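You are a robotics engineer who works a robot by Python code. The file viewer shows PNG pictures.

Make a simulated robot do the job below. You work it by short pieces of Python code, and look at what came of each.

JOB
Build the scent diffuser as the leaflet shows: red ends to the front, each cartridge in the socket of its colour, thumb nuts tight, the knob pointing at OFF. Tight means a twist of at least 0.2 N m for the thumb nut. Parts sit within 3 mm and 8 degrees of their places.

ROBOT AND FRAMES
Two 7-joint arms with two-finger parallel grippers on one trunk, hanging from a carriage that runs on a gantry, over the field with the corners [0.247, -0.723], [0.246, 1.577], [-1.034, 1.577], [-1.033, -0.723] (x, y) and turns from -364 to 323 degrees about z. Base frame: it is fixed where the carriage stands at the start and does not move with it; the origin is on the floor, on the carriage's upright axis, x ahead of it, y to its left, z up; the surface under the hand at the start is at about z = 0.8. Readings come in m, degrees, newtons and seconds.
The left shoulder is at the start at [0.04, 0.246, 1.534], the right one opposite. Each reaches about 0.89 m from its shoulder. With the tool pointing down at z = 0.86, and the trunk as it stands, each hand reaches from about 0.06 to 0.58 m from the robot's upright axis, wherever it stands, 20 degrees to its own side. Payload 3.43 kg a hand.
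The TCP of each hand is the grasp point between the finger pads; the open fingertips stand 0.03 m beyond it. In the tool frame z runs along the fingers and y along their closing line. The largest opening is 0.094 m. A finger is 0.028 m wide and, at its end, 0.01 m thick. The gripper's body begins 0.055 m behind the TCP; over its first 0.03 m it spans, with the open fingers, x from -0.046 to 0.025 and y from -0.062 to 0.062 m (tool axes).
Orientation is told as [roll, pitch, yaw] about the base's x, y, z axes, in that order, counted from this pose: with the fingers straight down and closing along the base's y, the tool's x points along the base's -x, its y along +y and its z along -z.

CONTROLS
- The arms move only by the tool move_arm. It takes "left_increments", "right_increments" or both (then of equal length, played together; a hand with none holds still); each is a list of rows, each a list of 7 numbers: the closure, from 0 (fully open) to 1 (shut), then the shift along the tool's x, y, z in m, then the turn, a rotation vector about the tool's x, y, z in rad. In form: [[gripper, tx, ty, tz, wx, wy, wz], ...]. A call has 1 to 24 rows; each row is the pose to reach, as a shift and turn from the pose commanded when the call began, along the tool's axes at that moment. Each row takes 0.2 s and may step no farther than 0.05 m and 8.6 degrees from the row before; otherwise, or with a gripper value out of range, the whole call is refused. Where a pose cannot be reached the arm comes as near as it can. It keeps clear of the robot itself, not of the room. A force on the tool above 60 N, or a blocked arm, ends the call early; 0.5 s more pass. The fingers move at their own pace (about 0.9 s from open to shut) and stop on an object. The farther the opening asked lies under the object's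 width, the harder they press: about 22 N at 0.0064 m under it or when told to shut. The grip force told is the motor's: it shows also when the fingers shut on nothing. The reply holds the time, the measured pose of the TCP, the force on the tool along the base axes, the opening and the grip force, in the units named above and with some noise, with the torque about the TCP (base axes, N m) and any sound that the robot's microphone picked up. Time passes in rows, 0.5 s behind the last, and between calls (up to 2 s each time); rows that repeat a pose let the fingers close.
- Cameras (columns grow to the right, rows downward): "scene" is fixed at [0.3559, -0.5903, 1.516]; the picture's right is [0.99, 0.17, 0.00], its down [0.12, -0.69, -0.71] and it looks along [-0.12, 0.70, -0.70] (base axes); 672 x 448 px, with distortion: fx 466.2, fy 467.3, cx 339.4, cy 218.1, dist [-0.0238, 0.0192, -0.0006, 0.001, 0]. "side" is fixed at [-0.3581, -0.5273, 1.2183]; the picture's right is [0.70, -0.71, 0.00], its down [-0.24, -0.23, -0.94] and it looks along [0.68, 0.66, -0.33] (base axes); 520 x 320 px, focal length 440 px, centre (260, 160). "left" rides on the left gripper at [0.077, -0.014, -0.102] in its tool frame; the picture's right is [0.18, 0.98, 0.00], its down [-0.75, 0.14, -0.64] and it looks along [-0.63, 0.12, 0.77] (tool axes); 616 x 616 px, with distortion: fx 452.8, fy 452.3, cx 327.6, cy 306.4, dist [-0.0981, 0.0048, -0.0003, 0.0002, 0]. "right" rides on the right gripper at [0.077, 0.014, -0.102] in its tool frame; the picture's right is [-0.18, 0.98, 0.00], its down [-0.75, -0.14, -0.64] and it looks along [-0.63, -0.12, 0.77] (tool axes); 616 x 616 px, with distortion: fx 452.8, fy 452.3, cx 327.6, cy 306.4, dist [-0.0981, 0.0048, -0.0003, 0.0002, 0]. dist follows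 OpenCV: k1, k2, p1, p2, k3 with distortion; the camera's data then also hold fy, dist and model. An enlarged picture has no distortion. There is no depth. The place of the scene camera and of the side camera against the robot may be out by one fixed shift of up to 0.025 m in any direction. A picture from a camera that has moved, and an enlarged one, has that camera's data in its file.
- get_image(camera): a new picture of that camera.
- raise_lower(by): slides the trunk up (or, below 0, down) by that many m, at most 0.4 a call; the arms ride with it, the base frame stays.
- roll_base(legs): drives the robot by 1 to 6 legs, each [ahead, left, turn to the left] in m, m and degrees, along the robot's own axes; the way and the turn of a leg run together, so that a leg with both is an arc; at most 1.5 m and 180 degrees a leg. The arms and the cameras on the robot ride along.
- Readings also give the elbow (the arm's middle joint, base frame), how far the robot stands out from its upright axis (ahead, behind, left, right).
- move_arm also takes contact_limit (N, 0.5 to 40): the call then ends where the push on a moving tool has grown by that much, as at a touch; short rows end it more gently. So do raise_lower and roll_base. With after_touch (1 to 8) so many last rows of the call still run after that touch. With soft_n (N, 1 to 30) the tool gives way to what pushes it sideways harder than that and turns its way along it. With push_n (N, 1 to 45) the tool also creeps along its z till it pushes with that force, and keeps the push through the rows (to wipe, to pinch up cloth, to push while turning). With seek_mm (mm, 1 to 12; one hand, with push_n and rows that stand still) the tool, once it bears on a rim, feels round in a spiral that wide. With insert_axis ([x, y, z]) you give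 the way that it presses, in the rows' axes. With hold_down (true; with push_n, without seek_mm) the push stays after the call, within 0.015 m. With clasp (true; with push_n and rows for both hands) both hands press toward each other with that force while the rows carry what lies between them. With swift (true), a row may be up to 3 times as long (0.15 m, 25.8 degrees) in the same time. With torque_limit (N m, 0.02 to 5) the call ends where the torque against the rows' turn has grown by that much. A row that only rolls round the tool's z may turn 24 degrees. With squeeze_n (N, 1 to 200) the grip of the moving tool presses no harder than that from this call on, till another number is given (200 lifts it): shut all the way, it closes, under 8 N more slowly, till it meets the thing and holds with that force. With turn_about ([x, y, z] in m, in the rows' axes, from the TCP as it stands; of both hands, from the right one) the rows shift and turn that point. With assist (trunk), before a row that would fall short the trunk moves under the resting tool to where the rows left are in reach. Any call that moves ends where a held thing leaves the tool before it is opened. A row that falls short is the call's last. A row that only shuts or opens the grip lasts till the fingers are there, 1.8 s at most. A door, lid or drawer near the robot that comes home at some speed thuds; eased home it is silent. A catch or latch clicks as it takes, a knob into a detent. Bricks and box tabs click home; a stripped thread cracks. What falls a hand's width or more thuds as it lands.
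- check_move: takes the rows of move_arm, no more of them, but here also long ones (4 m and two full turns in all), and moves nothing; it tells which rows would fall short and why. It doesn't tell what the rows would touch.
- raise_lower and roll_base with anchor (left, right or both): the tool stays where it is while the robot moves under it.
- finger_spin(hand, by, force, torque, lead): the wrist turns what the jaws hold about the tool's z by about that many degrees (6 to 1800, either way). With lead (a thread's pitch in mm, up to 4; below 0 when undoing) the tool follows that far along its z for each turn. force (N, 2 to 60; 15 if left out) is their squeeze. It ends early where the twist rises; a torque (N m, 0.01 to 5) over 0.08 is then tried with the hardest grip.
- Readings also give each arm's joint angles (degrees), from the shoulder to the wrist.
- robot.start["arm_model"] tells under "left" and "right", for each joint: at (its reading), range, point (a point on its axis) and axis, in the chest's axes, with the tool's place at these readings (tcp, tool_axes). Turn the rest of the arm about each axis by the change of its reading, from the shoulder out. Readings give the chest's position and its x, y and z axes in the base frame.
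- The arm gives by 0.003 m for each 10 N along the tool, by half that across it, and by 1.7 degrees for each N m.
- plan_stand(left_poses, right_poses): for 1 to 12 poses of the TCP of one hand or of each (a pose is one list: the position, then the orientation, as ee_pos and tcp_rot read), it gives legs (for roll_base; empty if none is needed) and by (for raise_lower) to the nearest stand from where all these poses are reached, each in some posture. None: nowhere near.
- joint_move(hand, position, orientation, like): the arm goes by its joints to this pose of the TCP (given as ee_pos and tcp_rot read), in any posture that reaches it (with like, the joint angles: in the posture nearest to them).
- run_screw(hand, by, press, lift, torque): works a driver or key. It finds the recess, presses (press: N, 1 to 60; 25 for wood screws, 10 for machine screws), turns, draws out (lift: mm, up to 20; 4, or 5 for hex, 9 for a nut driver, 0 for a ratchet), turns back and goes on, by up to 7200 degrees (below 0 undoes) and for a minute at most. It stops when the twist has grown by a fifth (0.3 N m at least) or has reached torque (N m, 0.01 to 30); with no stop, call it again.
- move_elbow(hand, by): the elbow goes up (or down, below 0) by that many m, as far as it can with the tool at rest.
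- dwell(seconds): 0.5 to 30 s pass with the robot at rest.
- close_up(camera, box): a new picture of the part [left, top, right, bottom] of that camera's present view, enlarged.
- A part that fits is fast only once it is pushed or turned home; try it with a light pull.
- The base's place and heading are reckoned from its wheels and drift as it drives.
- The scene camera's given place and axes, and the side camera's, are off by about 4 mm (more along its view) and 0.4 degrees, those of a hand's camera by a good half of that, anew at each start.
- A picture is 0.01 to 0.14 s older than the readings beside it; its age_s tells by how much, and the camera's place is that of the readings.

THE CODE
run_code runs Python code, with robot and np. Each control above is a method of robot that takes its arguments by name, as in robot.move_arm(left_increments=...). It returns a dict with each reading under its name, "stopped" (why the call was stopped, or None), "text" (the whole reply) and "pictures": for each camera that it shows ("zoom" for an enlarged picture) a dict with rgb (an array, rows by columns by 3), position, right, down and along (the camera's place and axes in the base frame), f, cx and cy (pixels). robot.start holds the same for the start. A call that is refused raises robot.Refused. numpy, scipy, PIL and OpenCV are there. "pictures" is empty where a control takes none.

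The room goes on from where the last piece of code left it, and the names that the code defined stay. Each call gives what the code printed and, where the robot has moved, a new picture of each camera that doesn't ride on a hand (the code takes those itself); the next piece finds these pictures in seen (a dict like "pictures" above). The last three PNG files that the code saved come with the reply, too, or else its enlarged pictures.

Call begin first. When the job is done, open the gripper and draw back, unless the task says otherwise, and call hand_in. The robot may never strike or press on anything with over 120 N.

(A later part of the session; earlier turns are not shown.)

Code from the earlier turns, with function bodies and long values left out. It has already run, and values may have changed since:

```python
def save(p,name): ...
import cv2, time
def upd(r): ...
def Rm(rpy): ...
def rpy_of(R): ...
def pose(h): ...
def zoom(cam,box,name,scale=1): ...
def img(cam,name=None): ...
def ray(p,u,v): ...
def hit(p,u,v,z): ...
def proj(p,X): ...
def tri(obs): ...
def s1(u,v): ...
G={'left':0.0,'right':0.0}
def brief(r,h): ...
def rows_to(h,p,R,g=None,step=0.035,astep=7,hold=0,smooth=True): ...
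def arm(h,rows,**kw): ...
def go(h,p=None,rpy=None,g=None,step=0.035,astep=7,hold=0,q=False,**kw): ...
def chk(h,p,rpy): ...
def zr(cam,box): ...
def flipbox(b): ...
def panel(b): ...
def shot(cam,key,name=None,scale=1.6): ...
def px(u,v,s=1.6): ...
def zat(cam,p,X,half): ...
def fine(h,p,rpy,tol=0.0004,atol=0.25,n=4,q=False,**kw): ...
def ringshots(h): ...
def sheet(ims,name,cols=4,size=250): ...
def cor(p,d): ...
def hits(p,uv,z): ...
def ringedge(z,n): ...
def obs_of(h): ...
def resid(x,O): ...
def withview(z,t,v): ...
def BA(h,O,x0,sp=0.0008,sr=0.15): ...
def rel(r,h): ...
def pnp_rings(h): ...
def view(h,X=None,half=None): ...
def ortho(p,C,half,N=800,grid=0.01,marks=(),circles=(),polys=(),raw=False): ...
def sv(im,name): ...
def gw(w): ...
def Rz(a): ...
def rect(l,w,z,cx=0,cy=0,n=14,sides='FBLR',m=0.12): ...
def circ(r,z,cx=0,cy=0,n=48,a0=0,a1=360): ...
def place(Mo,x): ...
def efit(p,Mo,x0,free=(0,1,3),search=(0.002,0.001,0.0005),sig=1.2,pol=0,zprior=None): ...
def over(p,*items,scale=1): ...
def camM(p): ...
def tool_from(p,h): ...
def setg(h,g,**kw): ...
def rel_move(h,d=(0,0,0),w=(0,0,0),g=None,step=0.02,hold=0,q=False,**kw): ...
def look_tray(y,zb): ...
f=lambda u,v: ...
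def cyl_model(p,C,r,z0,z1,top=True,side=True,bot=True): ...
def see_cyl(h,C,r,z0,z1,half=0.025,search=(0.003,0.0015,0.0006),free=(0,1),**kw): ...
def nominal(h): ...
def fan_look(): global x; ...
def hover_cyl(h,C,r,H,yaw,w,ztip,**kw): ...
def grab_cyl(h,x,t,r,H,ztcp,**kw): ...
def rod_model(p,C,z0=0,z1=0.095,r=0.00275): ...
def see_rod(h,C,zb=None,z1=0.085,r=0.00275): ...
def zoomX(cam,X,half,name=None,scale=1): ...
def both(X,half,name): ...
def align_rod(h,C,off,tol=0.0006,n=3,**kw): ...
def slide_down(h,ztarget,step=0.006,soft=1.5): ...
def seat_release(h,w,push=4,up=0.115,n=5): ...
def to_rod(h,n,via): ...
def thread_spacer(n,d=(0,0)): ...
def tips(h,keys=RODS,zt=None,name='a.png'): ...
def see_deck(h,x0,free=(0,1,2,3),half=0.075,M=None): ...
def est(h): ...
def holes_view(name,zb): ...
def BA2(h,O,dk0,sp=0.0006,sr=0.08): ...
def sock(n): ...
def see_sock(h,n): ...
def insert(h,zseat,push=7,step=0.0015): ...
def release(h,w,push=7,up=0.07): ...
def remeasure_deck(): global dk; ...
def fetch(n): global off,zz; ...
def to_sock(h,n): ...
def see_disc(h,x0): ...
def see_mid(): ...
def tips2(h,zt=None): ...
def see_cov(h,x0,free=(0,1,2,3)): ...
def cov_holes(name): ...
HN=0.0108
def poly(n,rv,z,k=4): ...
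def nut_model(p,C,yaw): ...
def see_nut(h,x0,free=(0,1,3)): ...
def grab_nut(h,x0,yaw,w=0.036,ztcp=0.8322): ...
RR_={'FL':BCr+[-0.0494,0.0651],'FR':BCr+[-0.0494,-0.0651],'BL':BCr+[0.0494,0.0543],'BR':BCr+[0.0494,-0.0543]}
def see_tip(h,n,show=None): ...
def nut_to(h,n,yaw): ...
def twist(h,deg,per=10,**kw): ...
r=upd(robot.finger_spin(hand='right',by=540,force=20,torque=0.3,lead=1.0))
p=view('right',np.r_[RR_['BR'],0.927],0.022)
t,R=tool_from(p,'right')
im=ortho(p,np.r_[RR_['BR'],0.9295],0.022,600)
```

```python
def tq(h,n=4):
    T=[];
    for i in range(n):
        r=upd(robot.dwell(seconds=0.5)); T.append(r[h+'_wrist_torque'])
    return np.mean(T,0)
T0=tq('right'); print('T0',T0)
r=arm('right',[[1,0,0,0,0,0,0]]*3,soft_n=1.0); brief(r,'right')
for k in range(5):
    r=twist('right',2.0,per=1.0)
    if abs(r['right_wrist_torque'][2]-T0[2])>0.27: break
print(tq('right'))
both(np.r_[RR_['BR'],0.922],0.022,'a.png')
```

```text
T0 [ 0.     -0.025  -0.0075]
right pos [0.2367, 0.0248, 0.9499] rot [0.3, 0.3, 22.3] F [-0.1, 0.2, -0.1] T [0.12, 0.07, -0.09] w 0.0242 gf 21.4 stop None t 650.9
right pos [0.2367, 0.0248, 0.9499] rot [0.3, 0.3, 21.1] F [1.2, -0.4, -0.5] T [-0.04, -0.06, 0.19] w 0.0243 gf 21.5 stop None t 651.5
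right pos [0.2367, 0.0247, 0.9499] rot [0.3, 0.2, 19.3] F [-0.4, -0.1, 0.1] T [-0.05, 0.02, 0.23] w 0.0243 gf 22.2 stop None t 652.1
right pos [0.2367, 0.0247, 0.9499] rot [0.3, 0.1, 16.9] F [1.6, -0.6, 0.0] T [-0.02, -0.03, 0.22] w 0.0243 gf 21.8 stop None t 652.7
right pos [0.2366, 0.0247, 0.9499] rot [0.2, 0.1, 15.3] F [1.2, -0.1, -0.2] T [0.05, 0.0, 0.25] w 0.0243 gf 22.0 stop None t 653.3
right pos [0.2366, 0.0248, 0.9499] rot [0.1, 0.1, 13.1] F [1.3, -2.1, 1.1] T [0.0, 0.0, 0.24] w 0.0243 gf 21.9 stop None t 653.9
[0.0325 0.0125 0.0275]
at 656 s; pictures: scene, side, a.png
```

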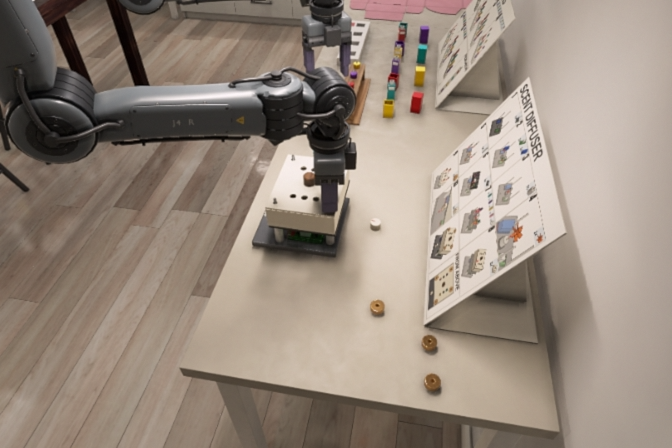

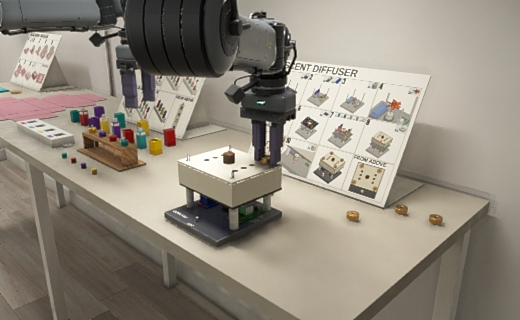

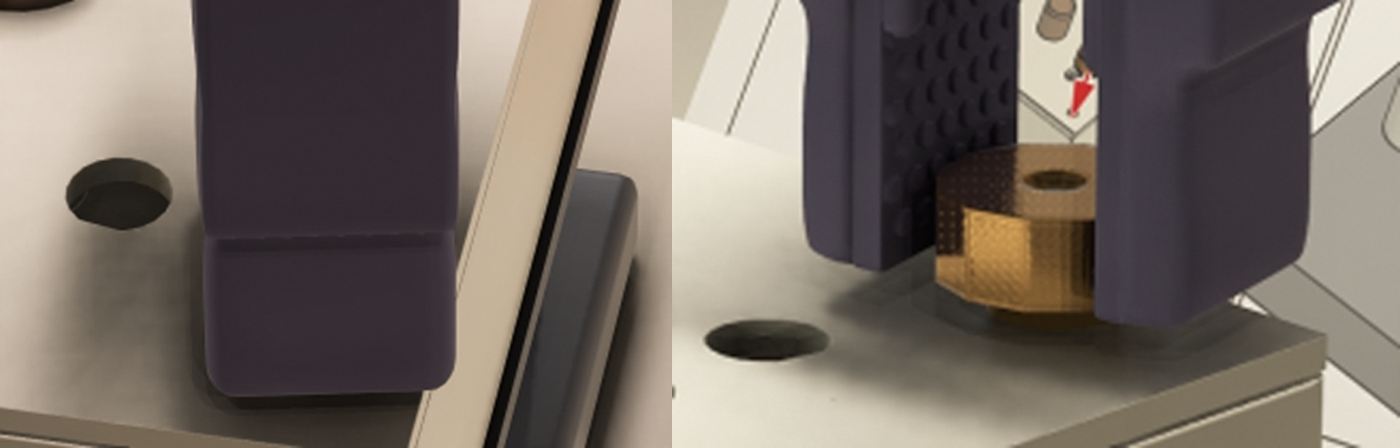

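```python
def snug(h,target=0.32,nmax=8,d=3.0):
    Ts=[]
    for k in range(nmax):
        r=arm(h,[[1,0,0,0,0,0,np.radians(d)*j/3] for j in (1,2,3)])
        Ts.append(r[h+'_wrist_torque'][2]); print(r[h+'_tcp_rot'][2],Ts[-1],r[h+'_force'],r[h+'_gripper_width'],r.get('heard'))
        if len(Ts)>=2 and np.mean(Ts[-2:])>=target or Ts[-1]>target+0.08 or r['stopped']: break
    return Ts
snug('right')
both(np.r_[RR_['BR'],0.922],0.022,'a.png')
```

```text
10.3 0.2 [0.4, 0.3, -0.9] 0.0243 None
7.2 0.22 [0.2, -0.7, 0.4] 0.0243 None
4.1 0.22 [1.7, -0.1, 0.0] 0.0243 None
1.4 0.23 [0.4, 0.6, 1.3] 0.0243 None
-1.8 0.28 [0.4, -2.3, 0.5] 0.0243 None
-4.8 0.23 [-0.1, -0.2, -0.1] 0.0243 None
-8.0 0.27 [0.1, -2.7, -0.1] 0.0243 None
-10.4 0.29 [0.0, -2.2, 0.7] 0.0243 None
at 662 s; pictures: scene, side, a.png
```

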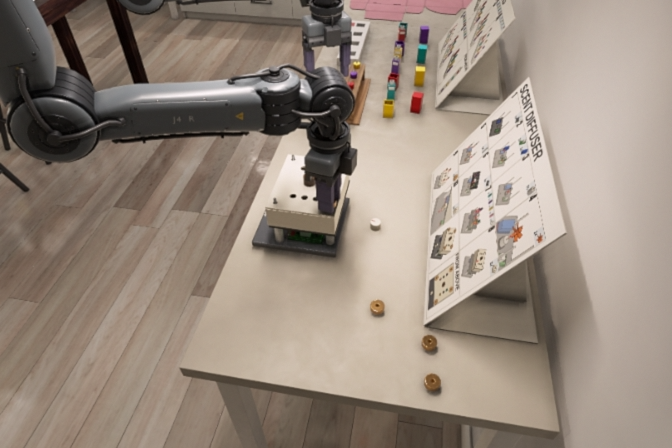

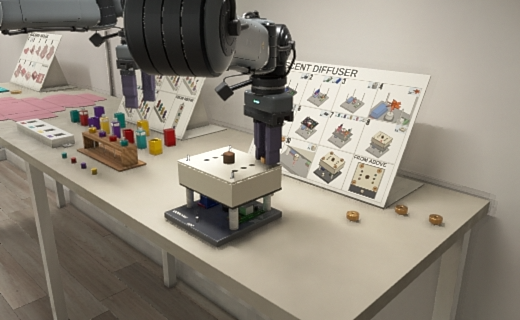

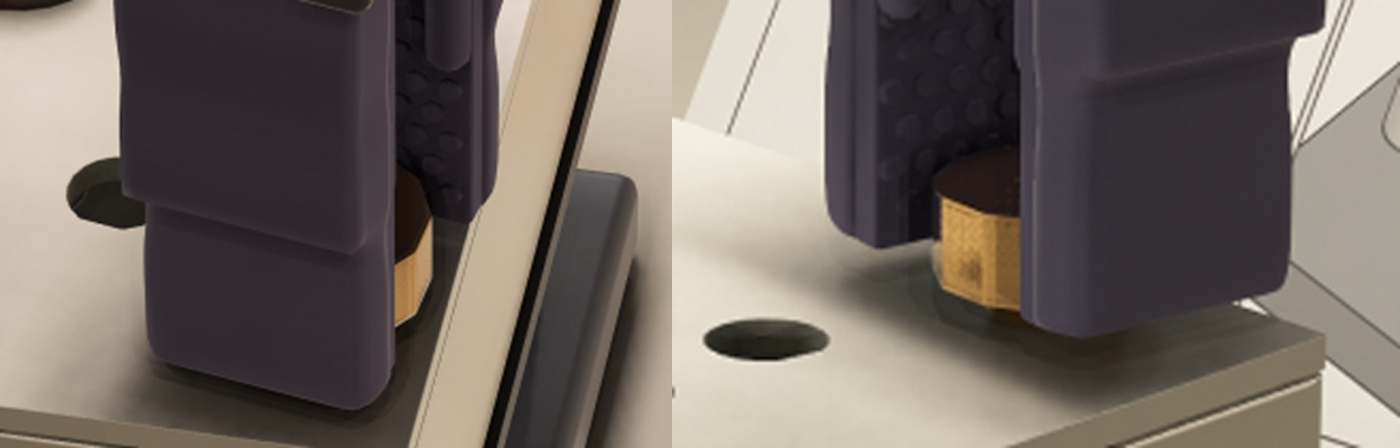

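```python
snug('right',target=0.33,nmax=8,d=4)
both(np.r_[RR_['BR'],0.922],0.022,'a.png')
```

```text
-15.4 0.11 [2.2, 1.0, -3.4] 0.0244 None
-18.5 0.19 [1.8, -0.8, -0.2] 0.0244 None
-23.0 0.07 [-0.9, -1.4, 3.3] 0.0246 None
-26.8 0.14 [-0.3, -0.1, 3.0] 0.0247 None
-31.0 0.14 [-0.4, -1.9, 0.4] 0.0246 None
-35.2 0.06 [0.0, -2.2, 0.3] 0.0242 None
-39.0 0.07 [-1.2, -0.4, 0.9] 0.0242 None
-43.1 0.15 [-0.1, -1.9, -0.5] 0.0241 None
at 670 s; pictures: scene, side, a.png
```

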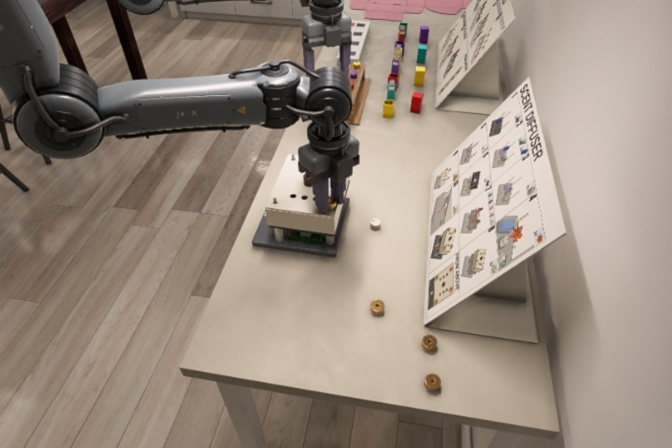

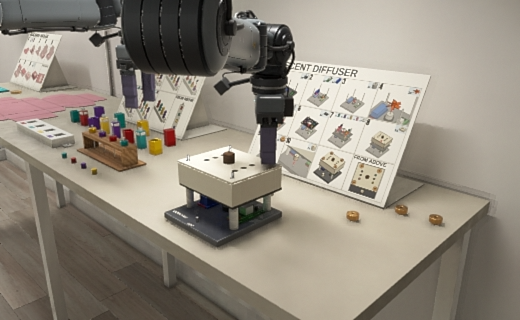

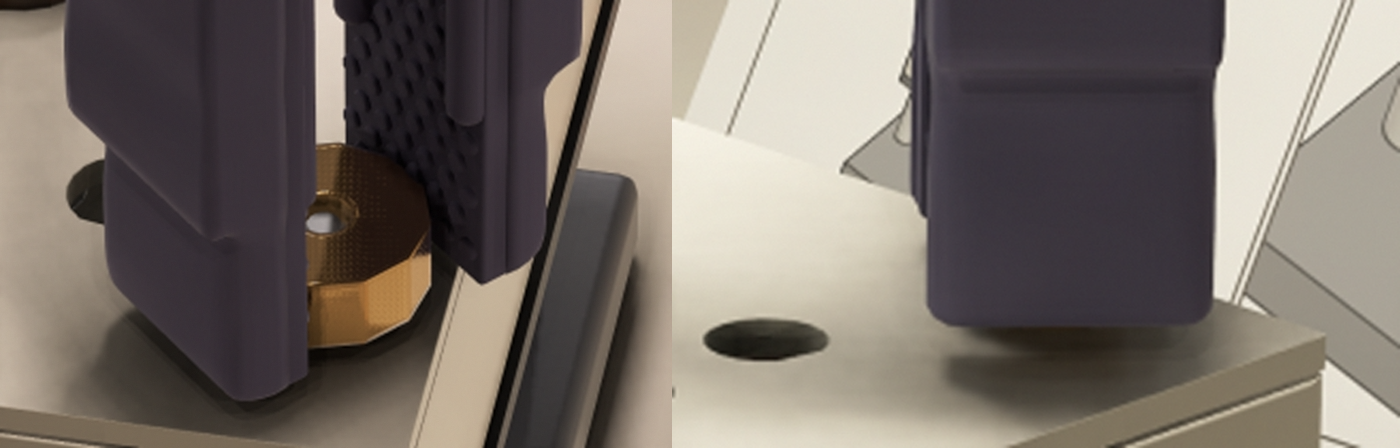

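```python
r=setg('right',gw(0.036))
p=view('right',np.r_[RR_['BR'],0.927],0.022)
t,R=tool_from(p,'right'); print(t,rpy_of(R))
x,t,R,im2=see_nut('right',[0.2355,0.0255,0.9175,8.5-35])
im=ortho(p,np.r_[RR_['BR'],0.928],0.022,600)
sv(np.hstack([cv2.resize(im2,(600,600)),im]),'a.png')
```

```text
[0.23781648 0.02526624 0.94911351] [ -0.16657085   0.39440138 -43.30469002]
nut [ 2.35800e-01  2.57000e-02  9.17500e-01 -4.91734e+01] {'med': 0.114, 'inl': 0.53} tool [0.2378 0.0253 0.9491] nut-tool [ -2.1   0.4 -31.6] [ -0.2   0.4 -43.3]
at 671 s; pictures: scene, side, a.png
```

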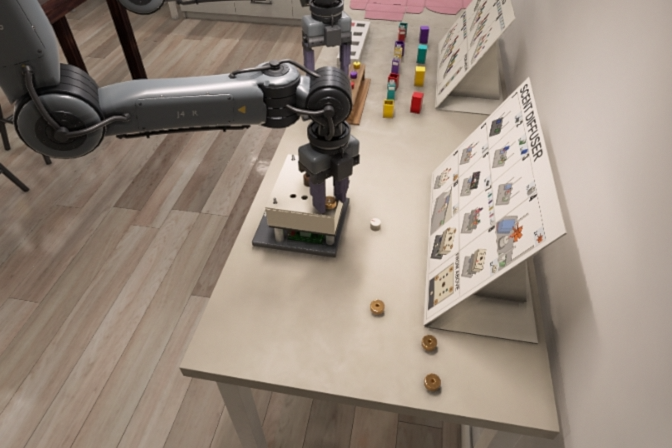

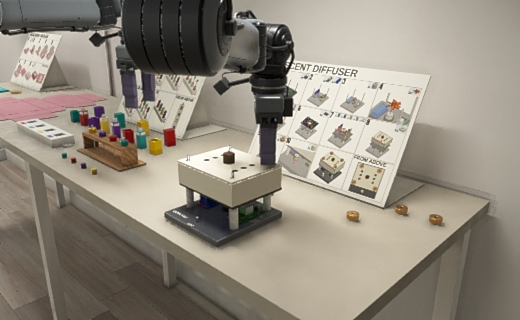

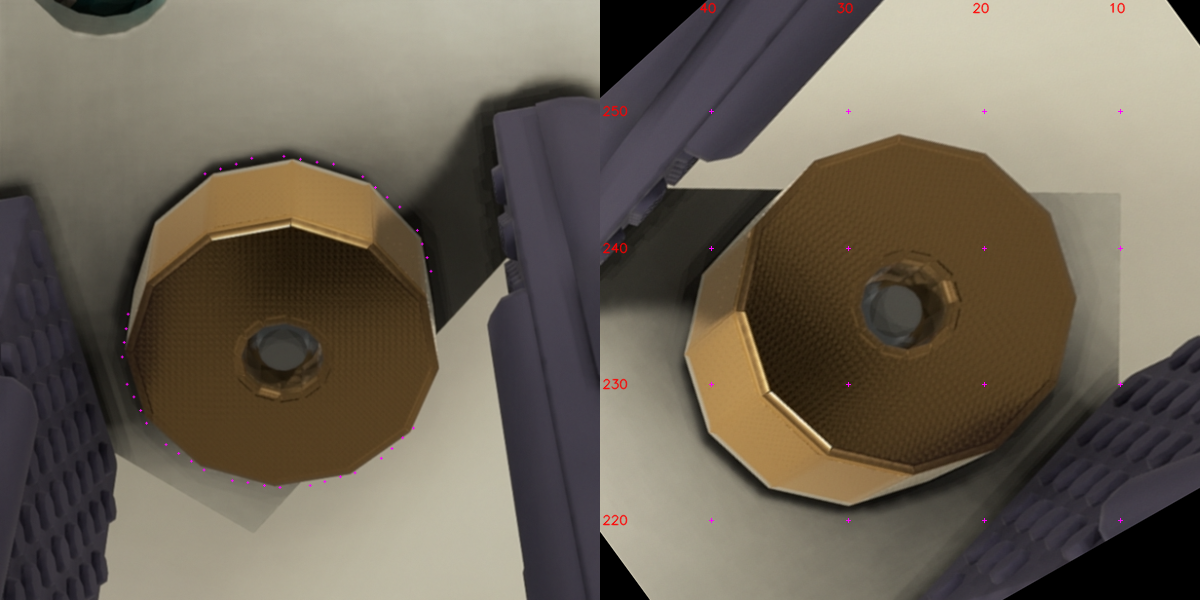

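```python
rel_move('right',[-0.0013,0,0],w=[0,0,0.7],q=True)
r=arm('right',[[1,0,0,0,0,0,0]]*3,soft_n=1.0); brief(r,'right')
snug('right',target=0.27,nmax=4,d=2)
```

```text
right pos [0.2344, 0.0257, 0.9494] rot [-0.1, 0.3, -42.8] F [0.4, -0.6, 0.3] T [-0.08, -0.07, 0.07] w 0.0242 gf 22.1 stop None t 672.9
-44.4 0.18 [-0.1, -2.6, 1.2] 0.0242 None
-46.0 0.26 [1.4, -1.1, 0.1] 0.0242 None
-48.0 0.21 [-0.8, 1.9, 0.2] 0.0242 None
-49.9 0.28 [-1.1, 1.3, 0.1] 0.0243 None
at 676 s; pictures: scene, side
```

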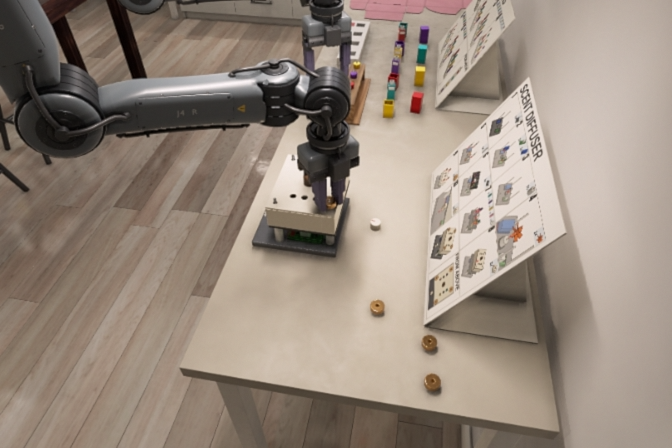

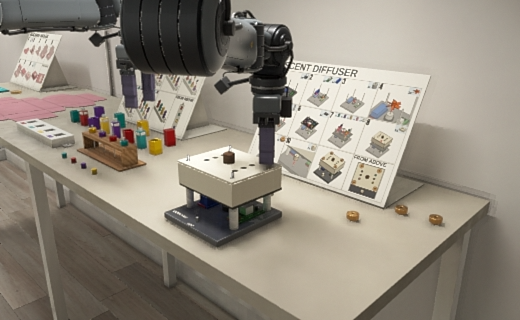

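```python
r=setg('right',gw(0.040))
rel_move('right',[0,0,0.03],step=0.01,q=True)
go('right',[*RR_['FR'],0.985],[0,0,0],q=True)
fine('right',[*RR_['FR'],0.975],[0,0,0],tol=0.0012,n=2)
p=view('right',np.r_[RR_['FR'],0.922],0.015)
t,R=tool_from(p,'right'); print(t,rpy_of(R),RR_)
sv(np.hstack([cv2.resize(p['rgb'],(600,600)),ortho(p,np.r_[RR_['FR'],0.9155],0.012,600,grid=0.002),ortho(p,np.r_[RR_['FR'],0.927],0.012,600,grid=0.002)]),'a.png')
```

```text
right pos [0.1371, 0.0152, 0.9752] rot [0.1, 0.0, -0.3] F [0.0, -0.8, 0.2] T [0.02, -0.02, 0.0] w 0.0403 gf 0.1 stop None t 681.5
[0.13758071 0.01493646 0.9747747 ] [ 0.03620222  0.01225983 -0.39324045] {'FL': array([0.1374, 0.1456]), 'FR': array([0.1374, 0.0154]), 'BL': array([0.2362, 0.1348]), 'BR': array([0.2362, 0.0262])}
at 681 s; pictures: scene, side, a.png
```

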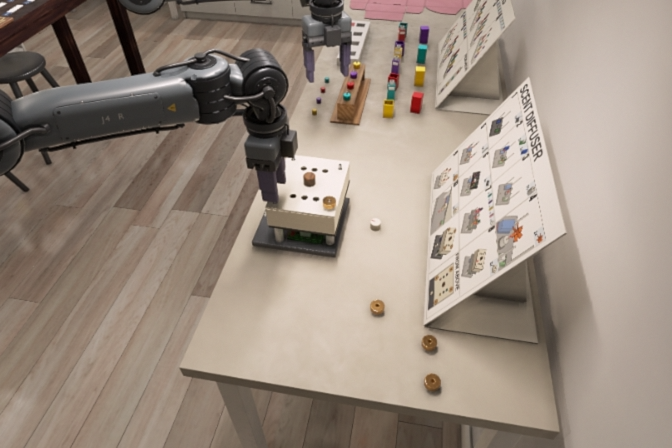

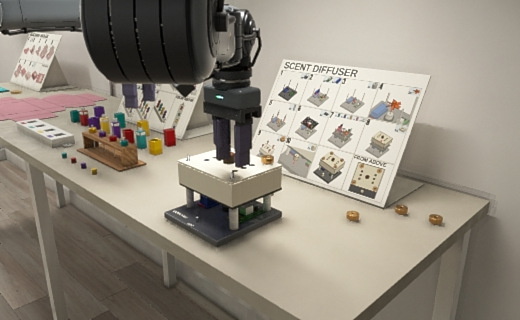

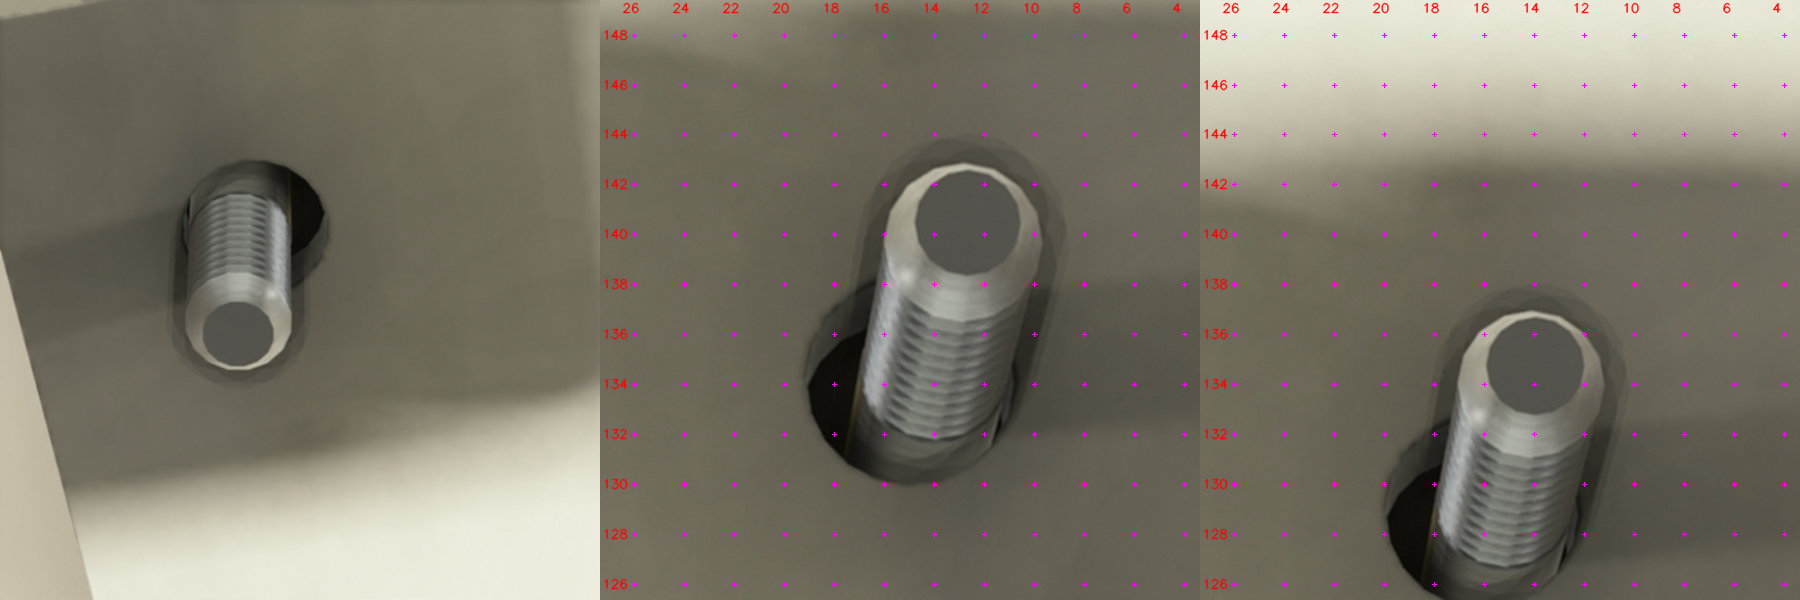

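```python
pA=p
go('right',[*RR_['FR'],0.975],[0,0,80],q=True)
fine('right',[*RR_['FR'],0.975],[0,0,160],tol=0.0012,n=2)
pB=view('right',np.r_[RR_['FR'],0.922],0.015)
t,R=tool_from(pB,'right'); print(t,rpy_of(R))
sv(np.hstack([ortho(pB,np.r_[RR_['FR'],0.9155],0.012,600,grid=0.002),ortho(pB,np.r_[RR_['FR'],0.927],0.012,600,grid=0.002)]),'a.png')
print(pA['position'],pB['position'])
```

```text
right pos [0.1366, 0.0137, 0.9746] rot [-0.3, 0.0, 159.7] F [0.6, 0.1, 0.9] T [0.02, -0.02, 0.02] w 0.0403 gf 0.1 stop None t 687.6
[0.13784613 0.01277547 0.97351871] [-7.42120409e-02 -1.48929559e-01  1.59687101e+02]
[0.0628155  0.03030109 1.07138819] [ 0.20309341 -0.02741135  1.06989239]
at 688 s; pictures: scene, side, a.png
```

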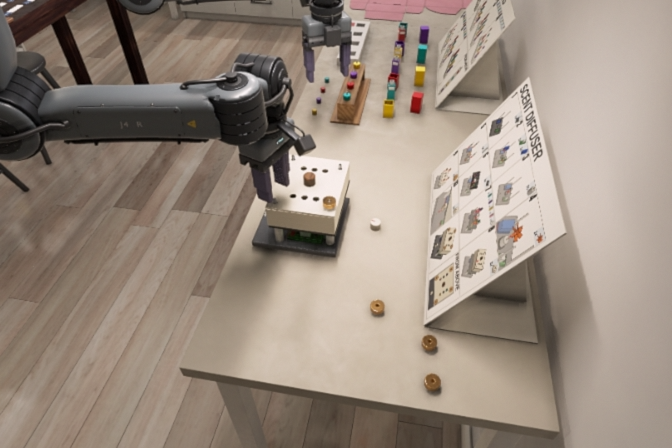

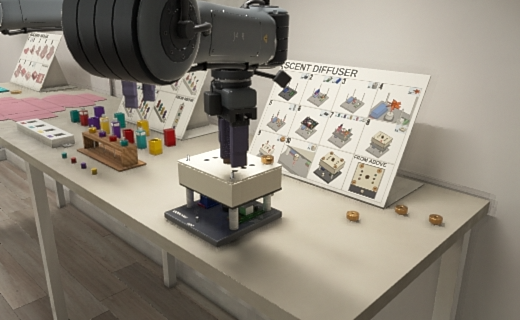

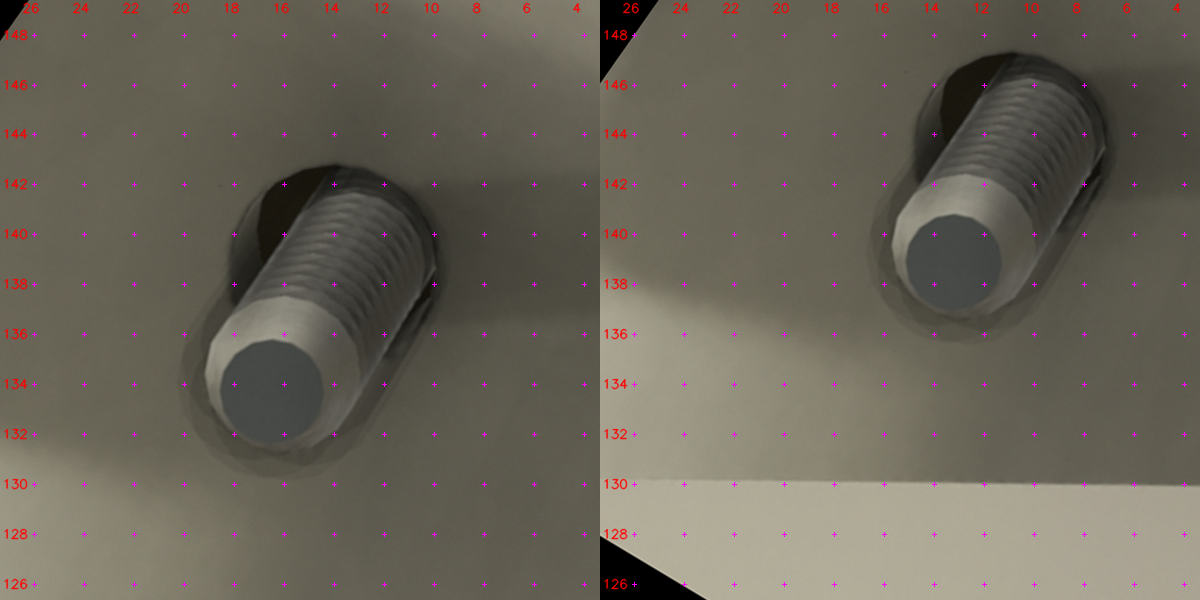

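```python
for k in RR_: RR_[k]=RR_[k]+np.array([-0.0002,-0.0012])
RR_['FR']=np.array([0.1369,0.0140])
go('right',[0.16,0.0,1.0],[0,0,80],q=True)
go('right',[0.3478,-0.1068,0.98],[0,0,18],q=True)
off,zz,im=grab_nut('right',[0.3478,-0.1068,0.7997,3],18)
sv(im,'a.png')
```

```text
nut [ 0.3465 -0.107   0.7997  2.8826] {'med': 0.057, 'inl': 1.0} tool [ 0.3465 -0.1056  0.8539] nut-tool [ -0.1  -1.3 -54.2] [-0.  -0.1 17.8]
turn 0.1
nut [ 0.3482 -0.1069  0.7997  2.7709] {'med': 0.032, 'inl': 1.0} tool [ 0.3482 -0.1073  0.8333] nut-tool [ -0.1   0.3 -33.6] [-0.   0.4 18.2]
nut [ 0.3488 -0.1075  0.7997  2.7175] {'med': 0.038, 'inl': 1.0} tool [ 0.3493 -0.1078  0.8326] nut-tool [ -0.4   0.3 -32.9] [-0.   0.3 18.2]
right pos [0.3472, -0.1088, 0.8337] rot [0.0, 0.3, 18.4] F [-0.6, 0.8, 0.0] T [-0.03, -0.01, 0.01] w 0.0239 gf 22.0 stop None t 697.8
nut [ 0.3492 -0.1085  0.7997  3.0204] {'med': 0.042, 'inl': 0.82} tool [ 0.3494 -0.1077  0.8328] nut-tool [ -0.2  -0.7 -33.1] [ 0.   0.3 18.2]
off [ 0.23 -0.65 33.07] zz 33.5
at 698 s; pictures: scene, side, a.png
```

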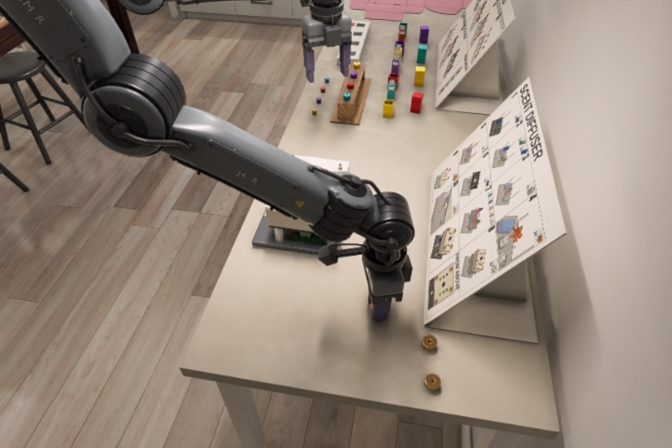

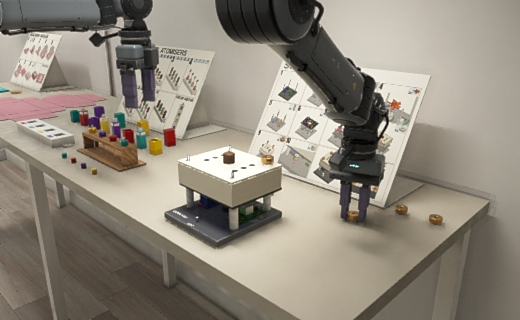

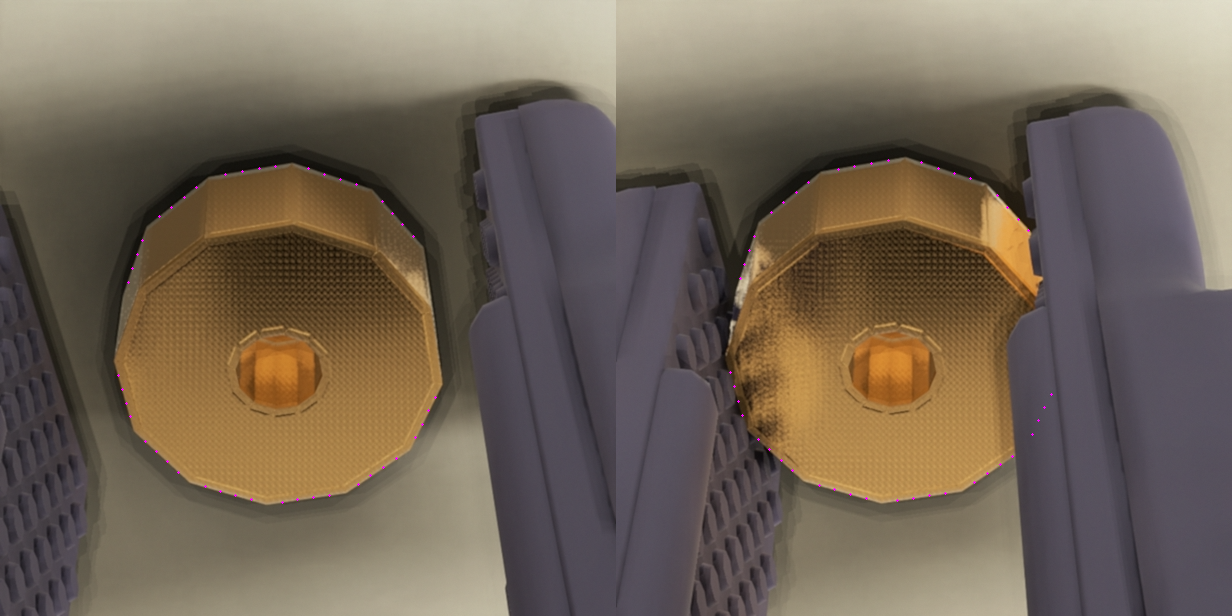

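```python
nut_to('right','FR',135)
fine('right',np.r_[RR_['FR']+[0.0003,0.0005],0.966],[0,0,135],tol=0.0007,n=3,step=0.01)
both(np.r_[RR_['FR'],0.928],0.018,'a.png')
```

```text
right pos [0.1372, 0.0145, 0.9944] rot [-0.1, 0.1, 135.0] F [0.5, 0.1, -1.0] T [-0.02, 0.0, 0.02] w 0.0242 gf 21.8 stop None t 705.5
right pos [0.1368, 0.0138, 0.9661] rot [-0.1, 0.1, 134.9] F [-0.6, 0.3, -0.4] T [-0.02, -0.01, 0.02] w 0.0242 gf 22.2 stop None t 707.4
at 707 s; pictures: scene, side, a.png
```

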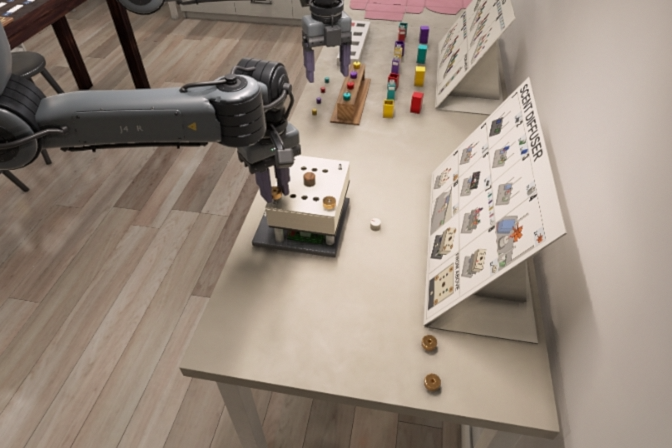

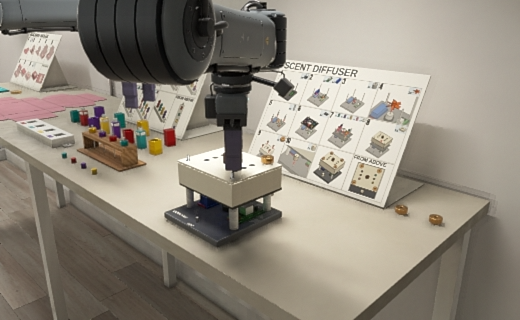

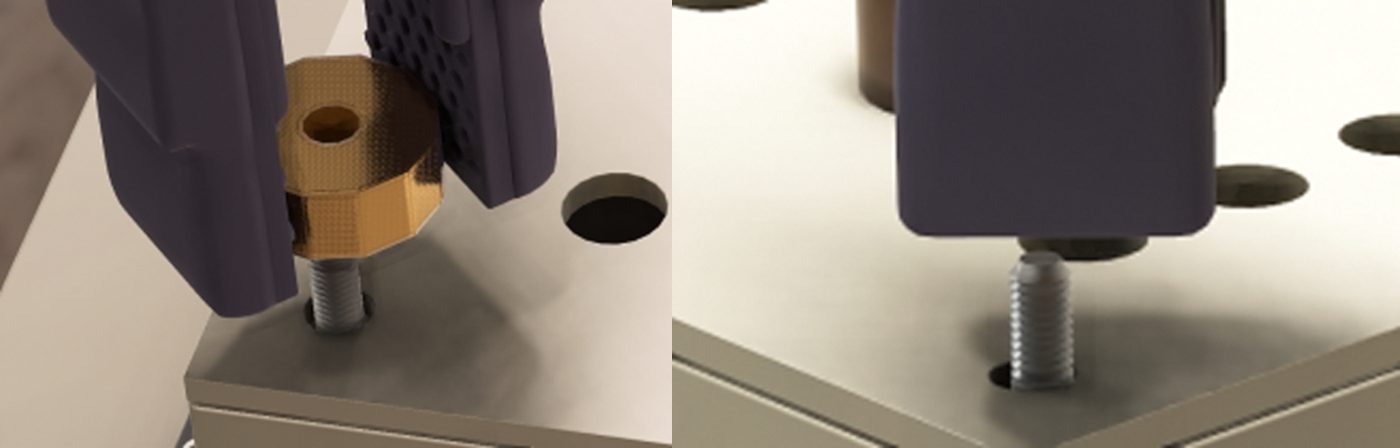

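```python
fine('right',np.r_[RR_['FR']+[0.0,0.0015],0.966],[0,0,78],tol=0.0007,n=2,step=0.01)
print(est('right')[0])
both(np.r_[RR_['FR'],0.930],0.018,'a.png')
```

```text
right pos [0.1369, 0.0164, 0.967] rot [0.2, 0.0, 78.2] F [0.2, 0.3, -0.4] T [-0.04, 0.01, -0.02] w 0.0242 gf 22.1 stop None t 710.0
[0.13675195 0.01611812 0.9669097 ]
at 710 s; pictures: scene, side, a.png
```

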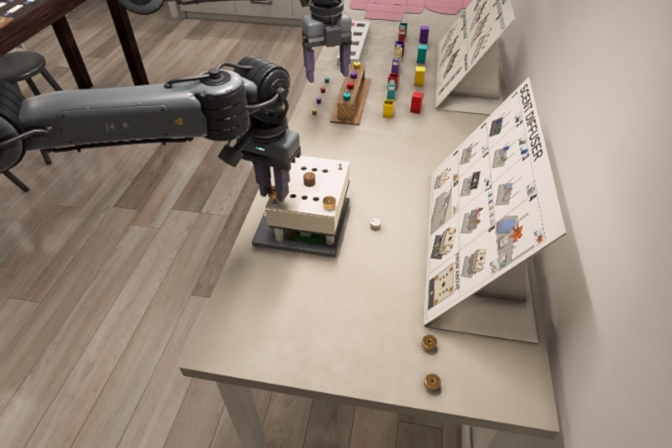

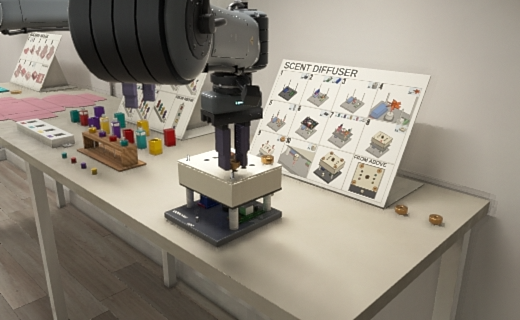

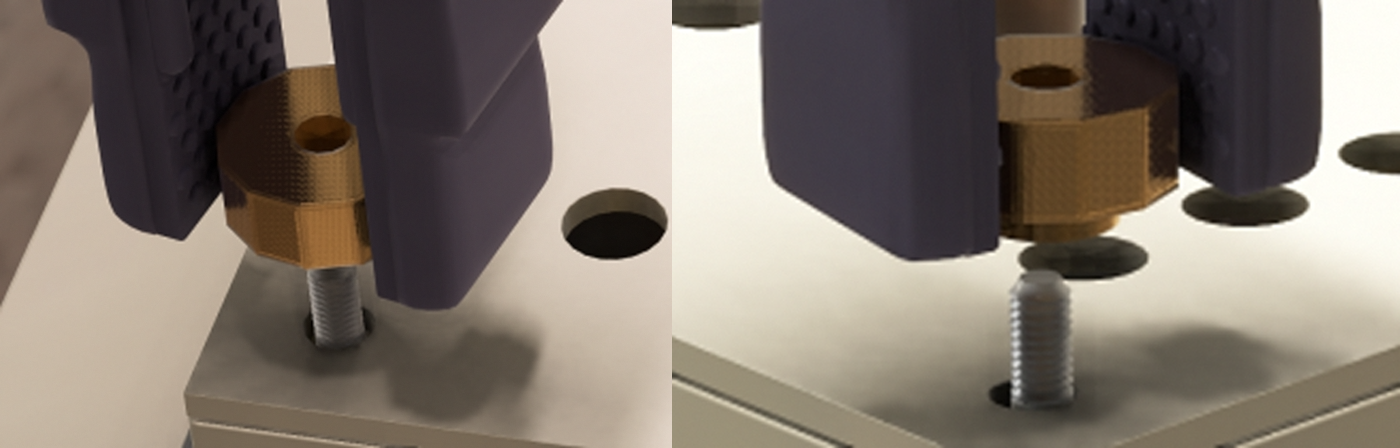

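```python
def both(X,half,name):
    global BZ
    pa=zoomX('scene',X,half); pb=zoomX('side',X,half); BZ=(pa,pb,np.array(X))
    b=cv2.resize(pb['rgb'],(728,448),interpolation=cv2.INTER_CUBIC)
    sv(np.hstack([pa['rgb'],b]),name)
def rayb(i,uv):
    p=BZ[i]; u,v=uv
    if i==1:
        Hh,W=p['rgb'].shape[:2]; u=(u-672+0.5)*W/728-0.5; v=(v+0.5)*Hh/448-0.5
    return np.array(p['along'])+(u-p['cx'])/p['f']*np.array(p['right'])+(v-p['cy'])/p['f']*np.array(p['down'])
def xyb(a,b):
    A=[];B=[]
    for i,uv in enumerate((a,b)):
        d=rayb(i,uv); n=np.array([d[1],-d[0]]); n/=np.linalg.norm(n); A.append(n); B.append(n@np.array(BZ[i]['position'][:2]))
    xy=np.linalg.solve(A,B); zs=[]
    for i,uv in enumerate((a,b)):
        d=rayb(i,uv); c=np.array(BZ[i]['position']); zs.append(c[2]+d[2]*np.linalg.norm(xy-c[:2])/np.linalg.norm(d[:2]))
    return xy,np.array(zs)
both(np.r_[RR_['FR'],0.930],0.018,'a.png')
n_,zn=xyb((324,133),(1044,77)); r_,zr_=xyb((338,330),(1042,278))
print(n_,zn,r_,zr_,(n_-r_)*1e3)
```

```text
[0.13132009 0.01835487] [0.96048024 0.96131443] [0.13004419 0.01783111] [0.92919263 0.94149778] [1.27589995 0.52376683]
at 710 s; pictures: a.png
```

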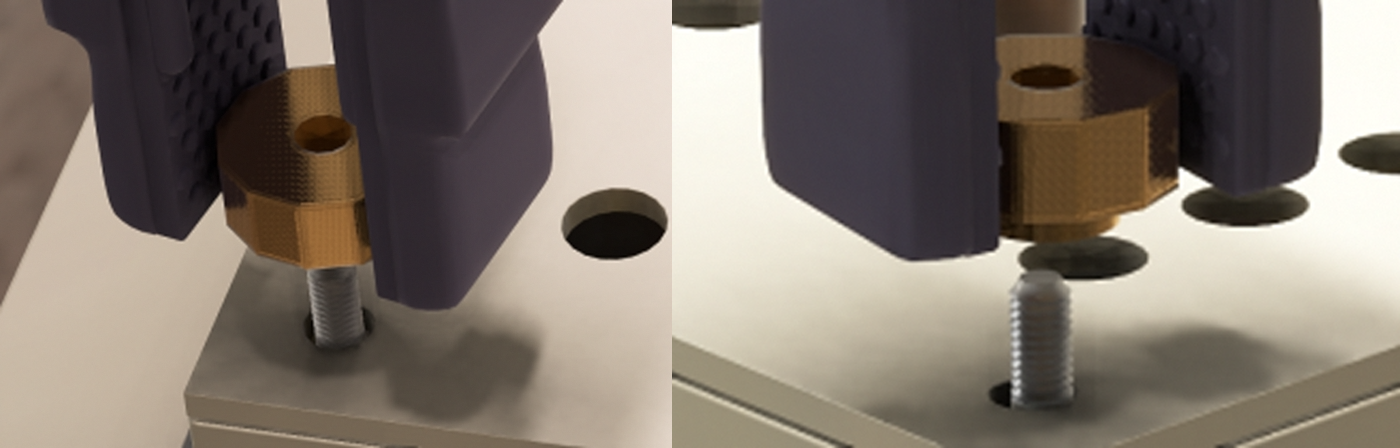

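```python
rel_move('right',[-0.0009,-0.0004,-0.004],step=0.002)
both(np.r_[RR_['FR'],0.930],0.018,'a.png')
```

```text
right pos [0.1356, 0.0148, 0.9622] rot [0.2, 0.0, 78.2] F [-0.4, 0.7, -0.4] T [-0.01, -0.01, 0.02] w 0.0242 gf 21.6 stop None t 711.0
at 711 s; pictures: scene, side, a.png
```

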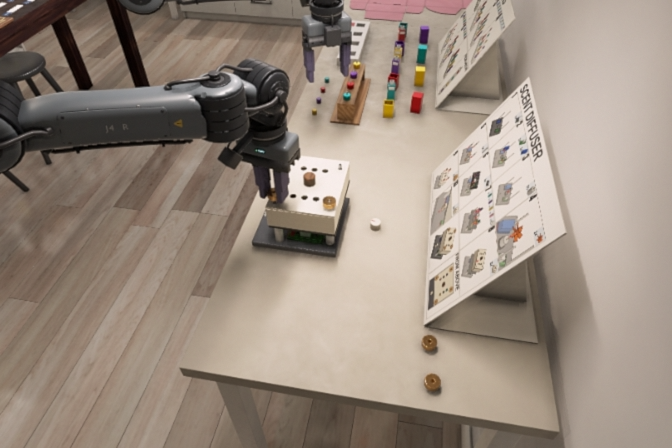

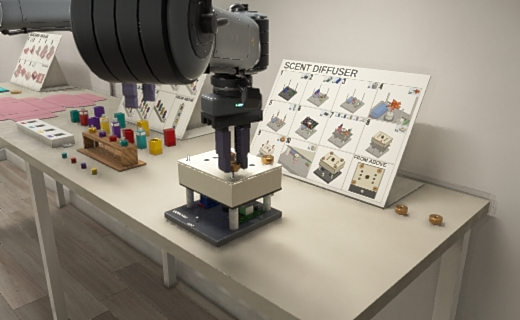

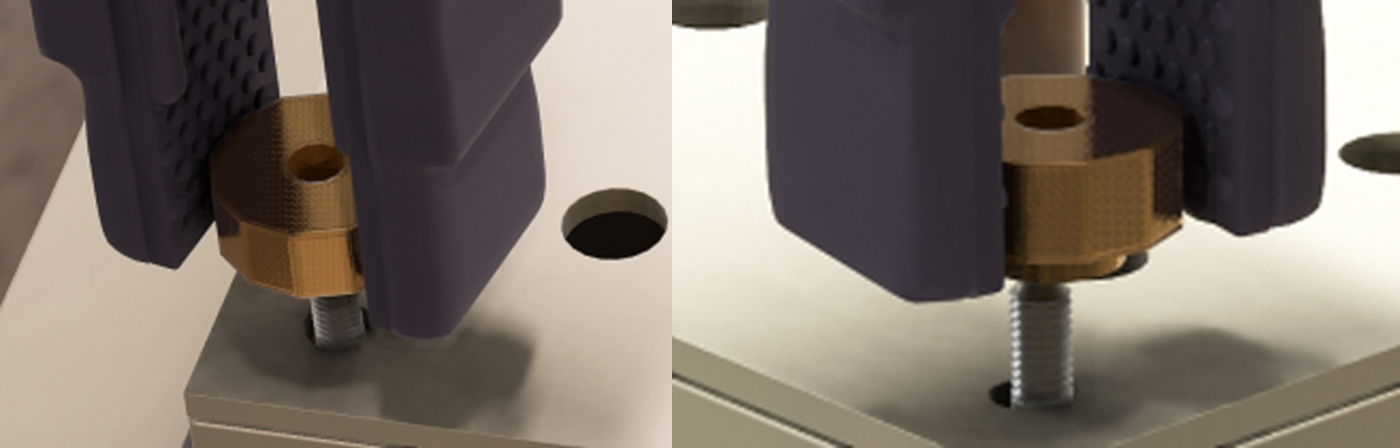

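```python
n_,zn=xyb((316,162),(1049,118)); print(n_,zn,(n_-r_)*1e3)
d=r_-n_
rel_move('right',[d[0],d[1],0],q=True)
r=arm('right',[[1,0,0,0,0,0,0]]*8,push_n=4,soft_n=1.0); brief(r,'right')
both(np.r_[RR_['FR'],0.930],0.018,'a.png')
```

```text
[0.13043976 0.01679229] [0.95715647 0.9578163 ] [ 0.39557095 -1.03881195]
right pos [0.1348, 0.0167, 0.9515] rot [0.1, -0.2, 78.1] F [-0.3, -0.3, -0.1] T [-0.03, 0.0, -0.01] w 0.0239 gf 22.4 stop None t 713.4
at 713 s; pictures: scene, side, a.png
```

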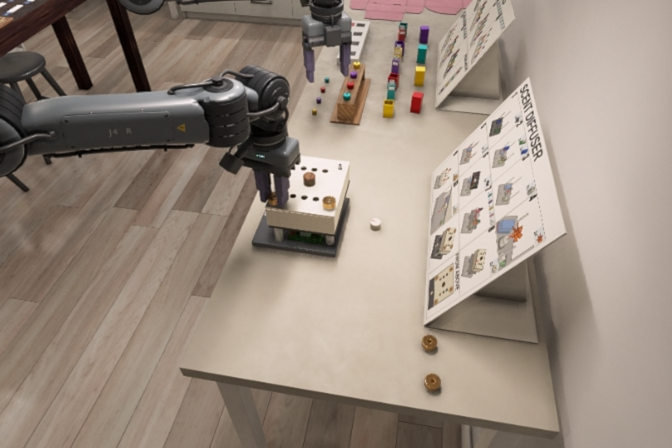

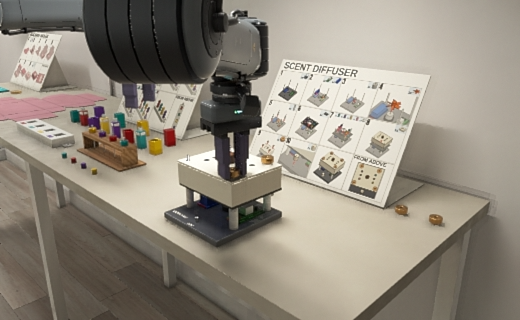

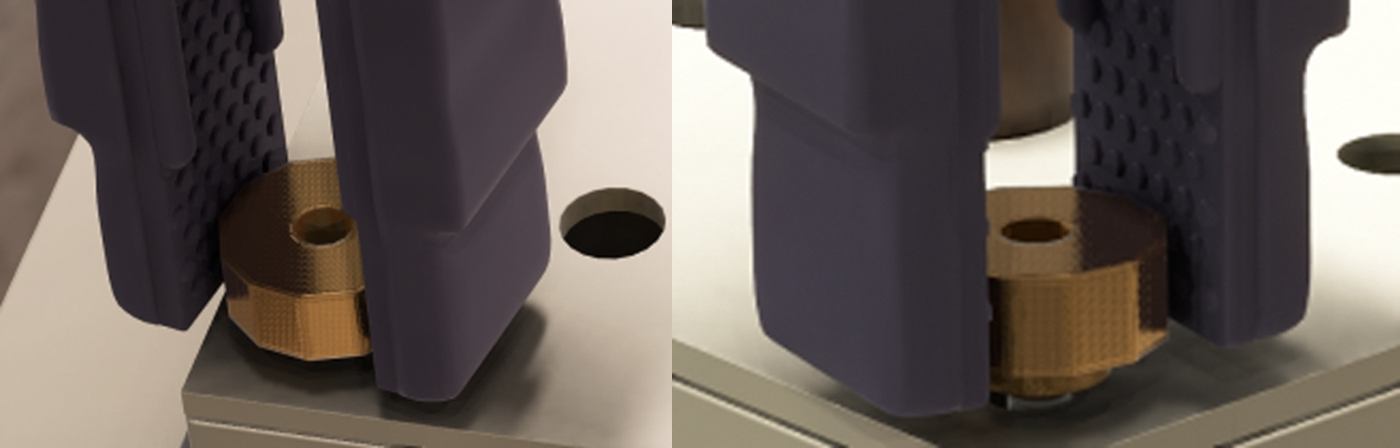

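```python
r=arm('right',[[1,0,0,0,0,0,0]]*6,push_n=4,soft_n=1.0); brief(r,'right')
r=twist('right',60,push_n=4,torque_limit=0.2)
if not r['stopped']: r=twist('right',60,push_n=4,torque_limit=0.2)
if not r['stopped']: r=twist('right',60,push_n=4,torque_limit=0.2)
both(np.r_[RR_['FR'],0.930],0.018,'a.png')
```

```text
right pos [0.1349, 0.0167, 0.9515] rot [0.0, -0.1, 78.2] F [-0.4, -0.5, 2.5] T [-0.01, -0.03, 0.0] w 0.0242 gf 22.6 stop None t 714.8
right pos [0.1352, 0.0164, 0.9514] rot [0.0, -0.1, 18.1] F [1.2, 0.6, 2.4] T [0.03, 0.01, 0.04] w 0.0242 gf 21.9 stop None t 716.4
right pos [0.135, 0.0144, 0.9516] rot [0.0, -0.2, -42.3] F [3.0, -2.2, 2.6] T [-0.01, 0.06, 0.04] w 0.0242 gf 21.6 stop None t 718.0
right pos [0.1345, 0.0142, 0.9514] rot [0.0, -0.2, -102.0] F [-0.7, -1.6, 4.6] T [0.02, -0.02, 0.08] w 0.0242 gf 22.3 stop None t 719.6
at 720 s; pictures: scene, side, a.png
```

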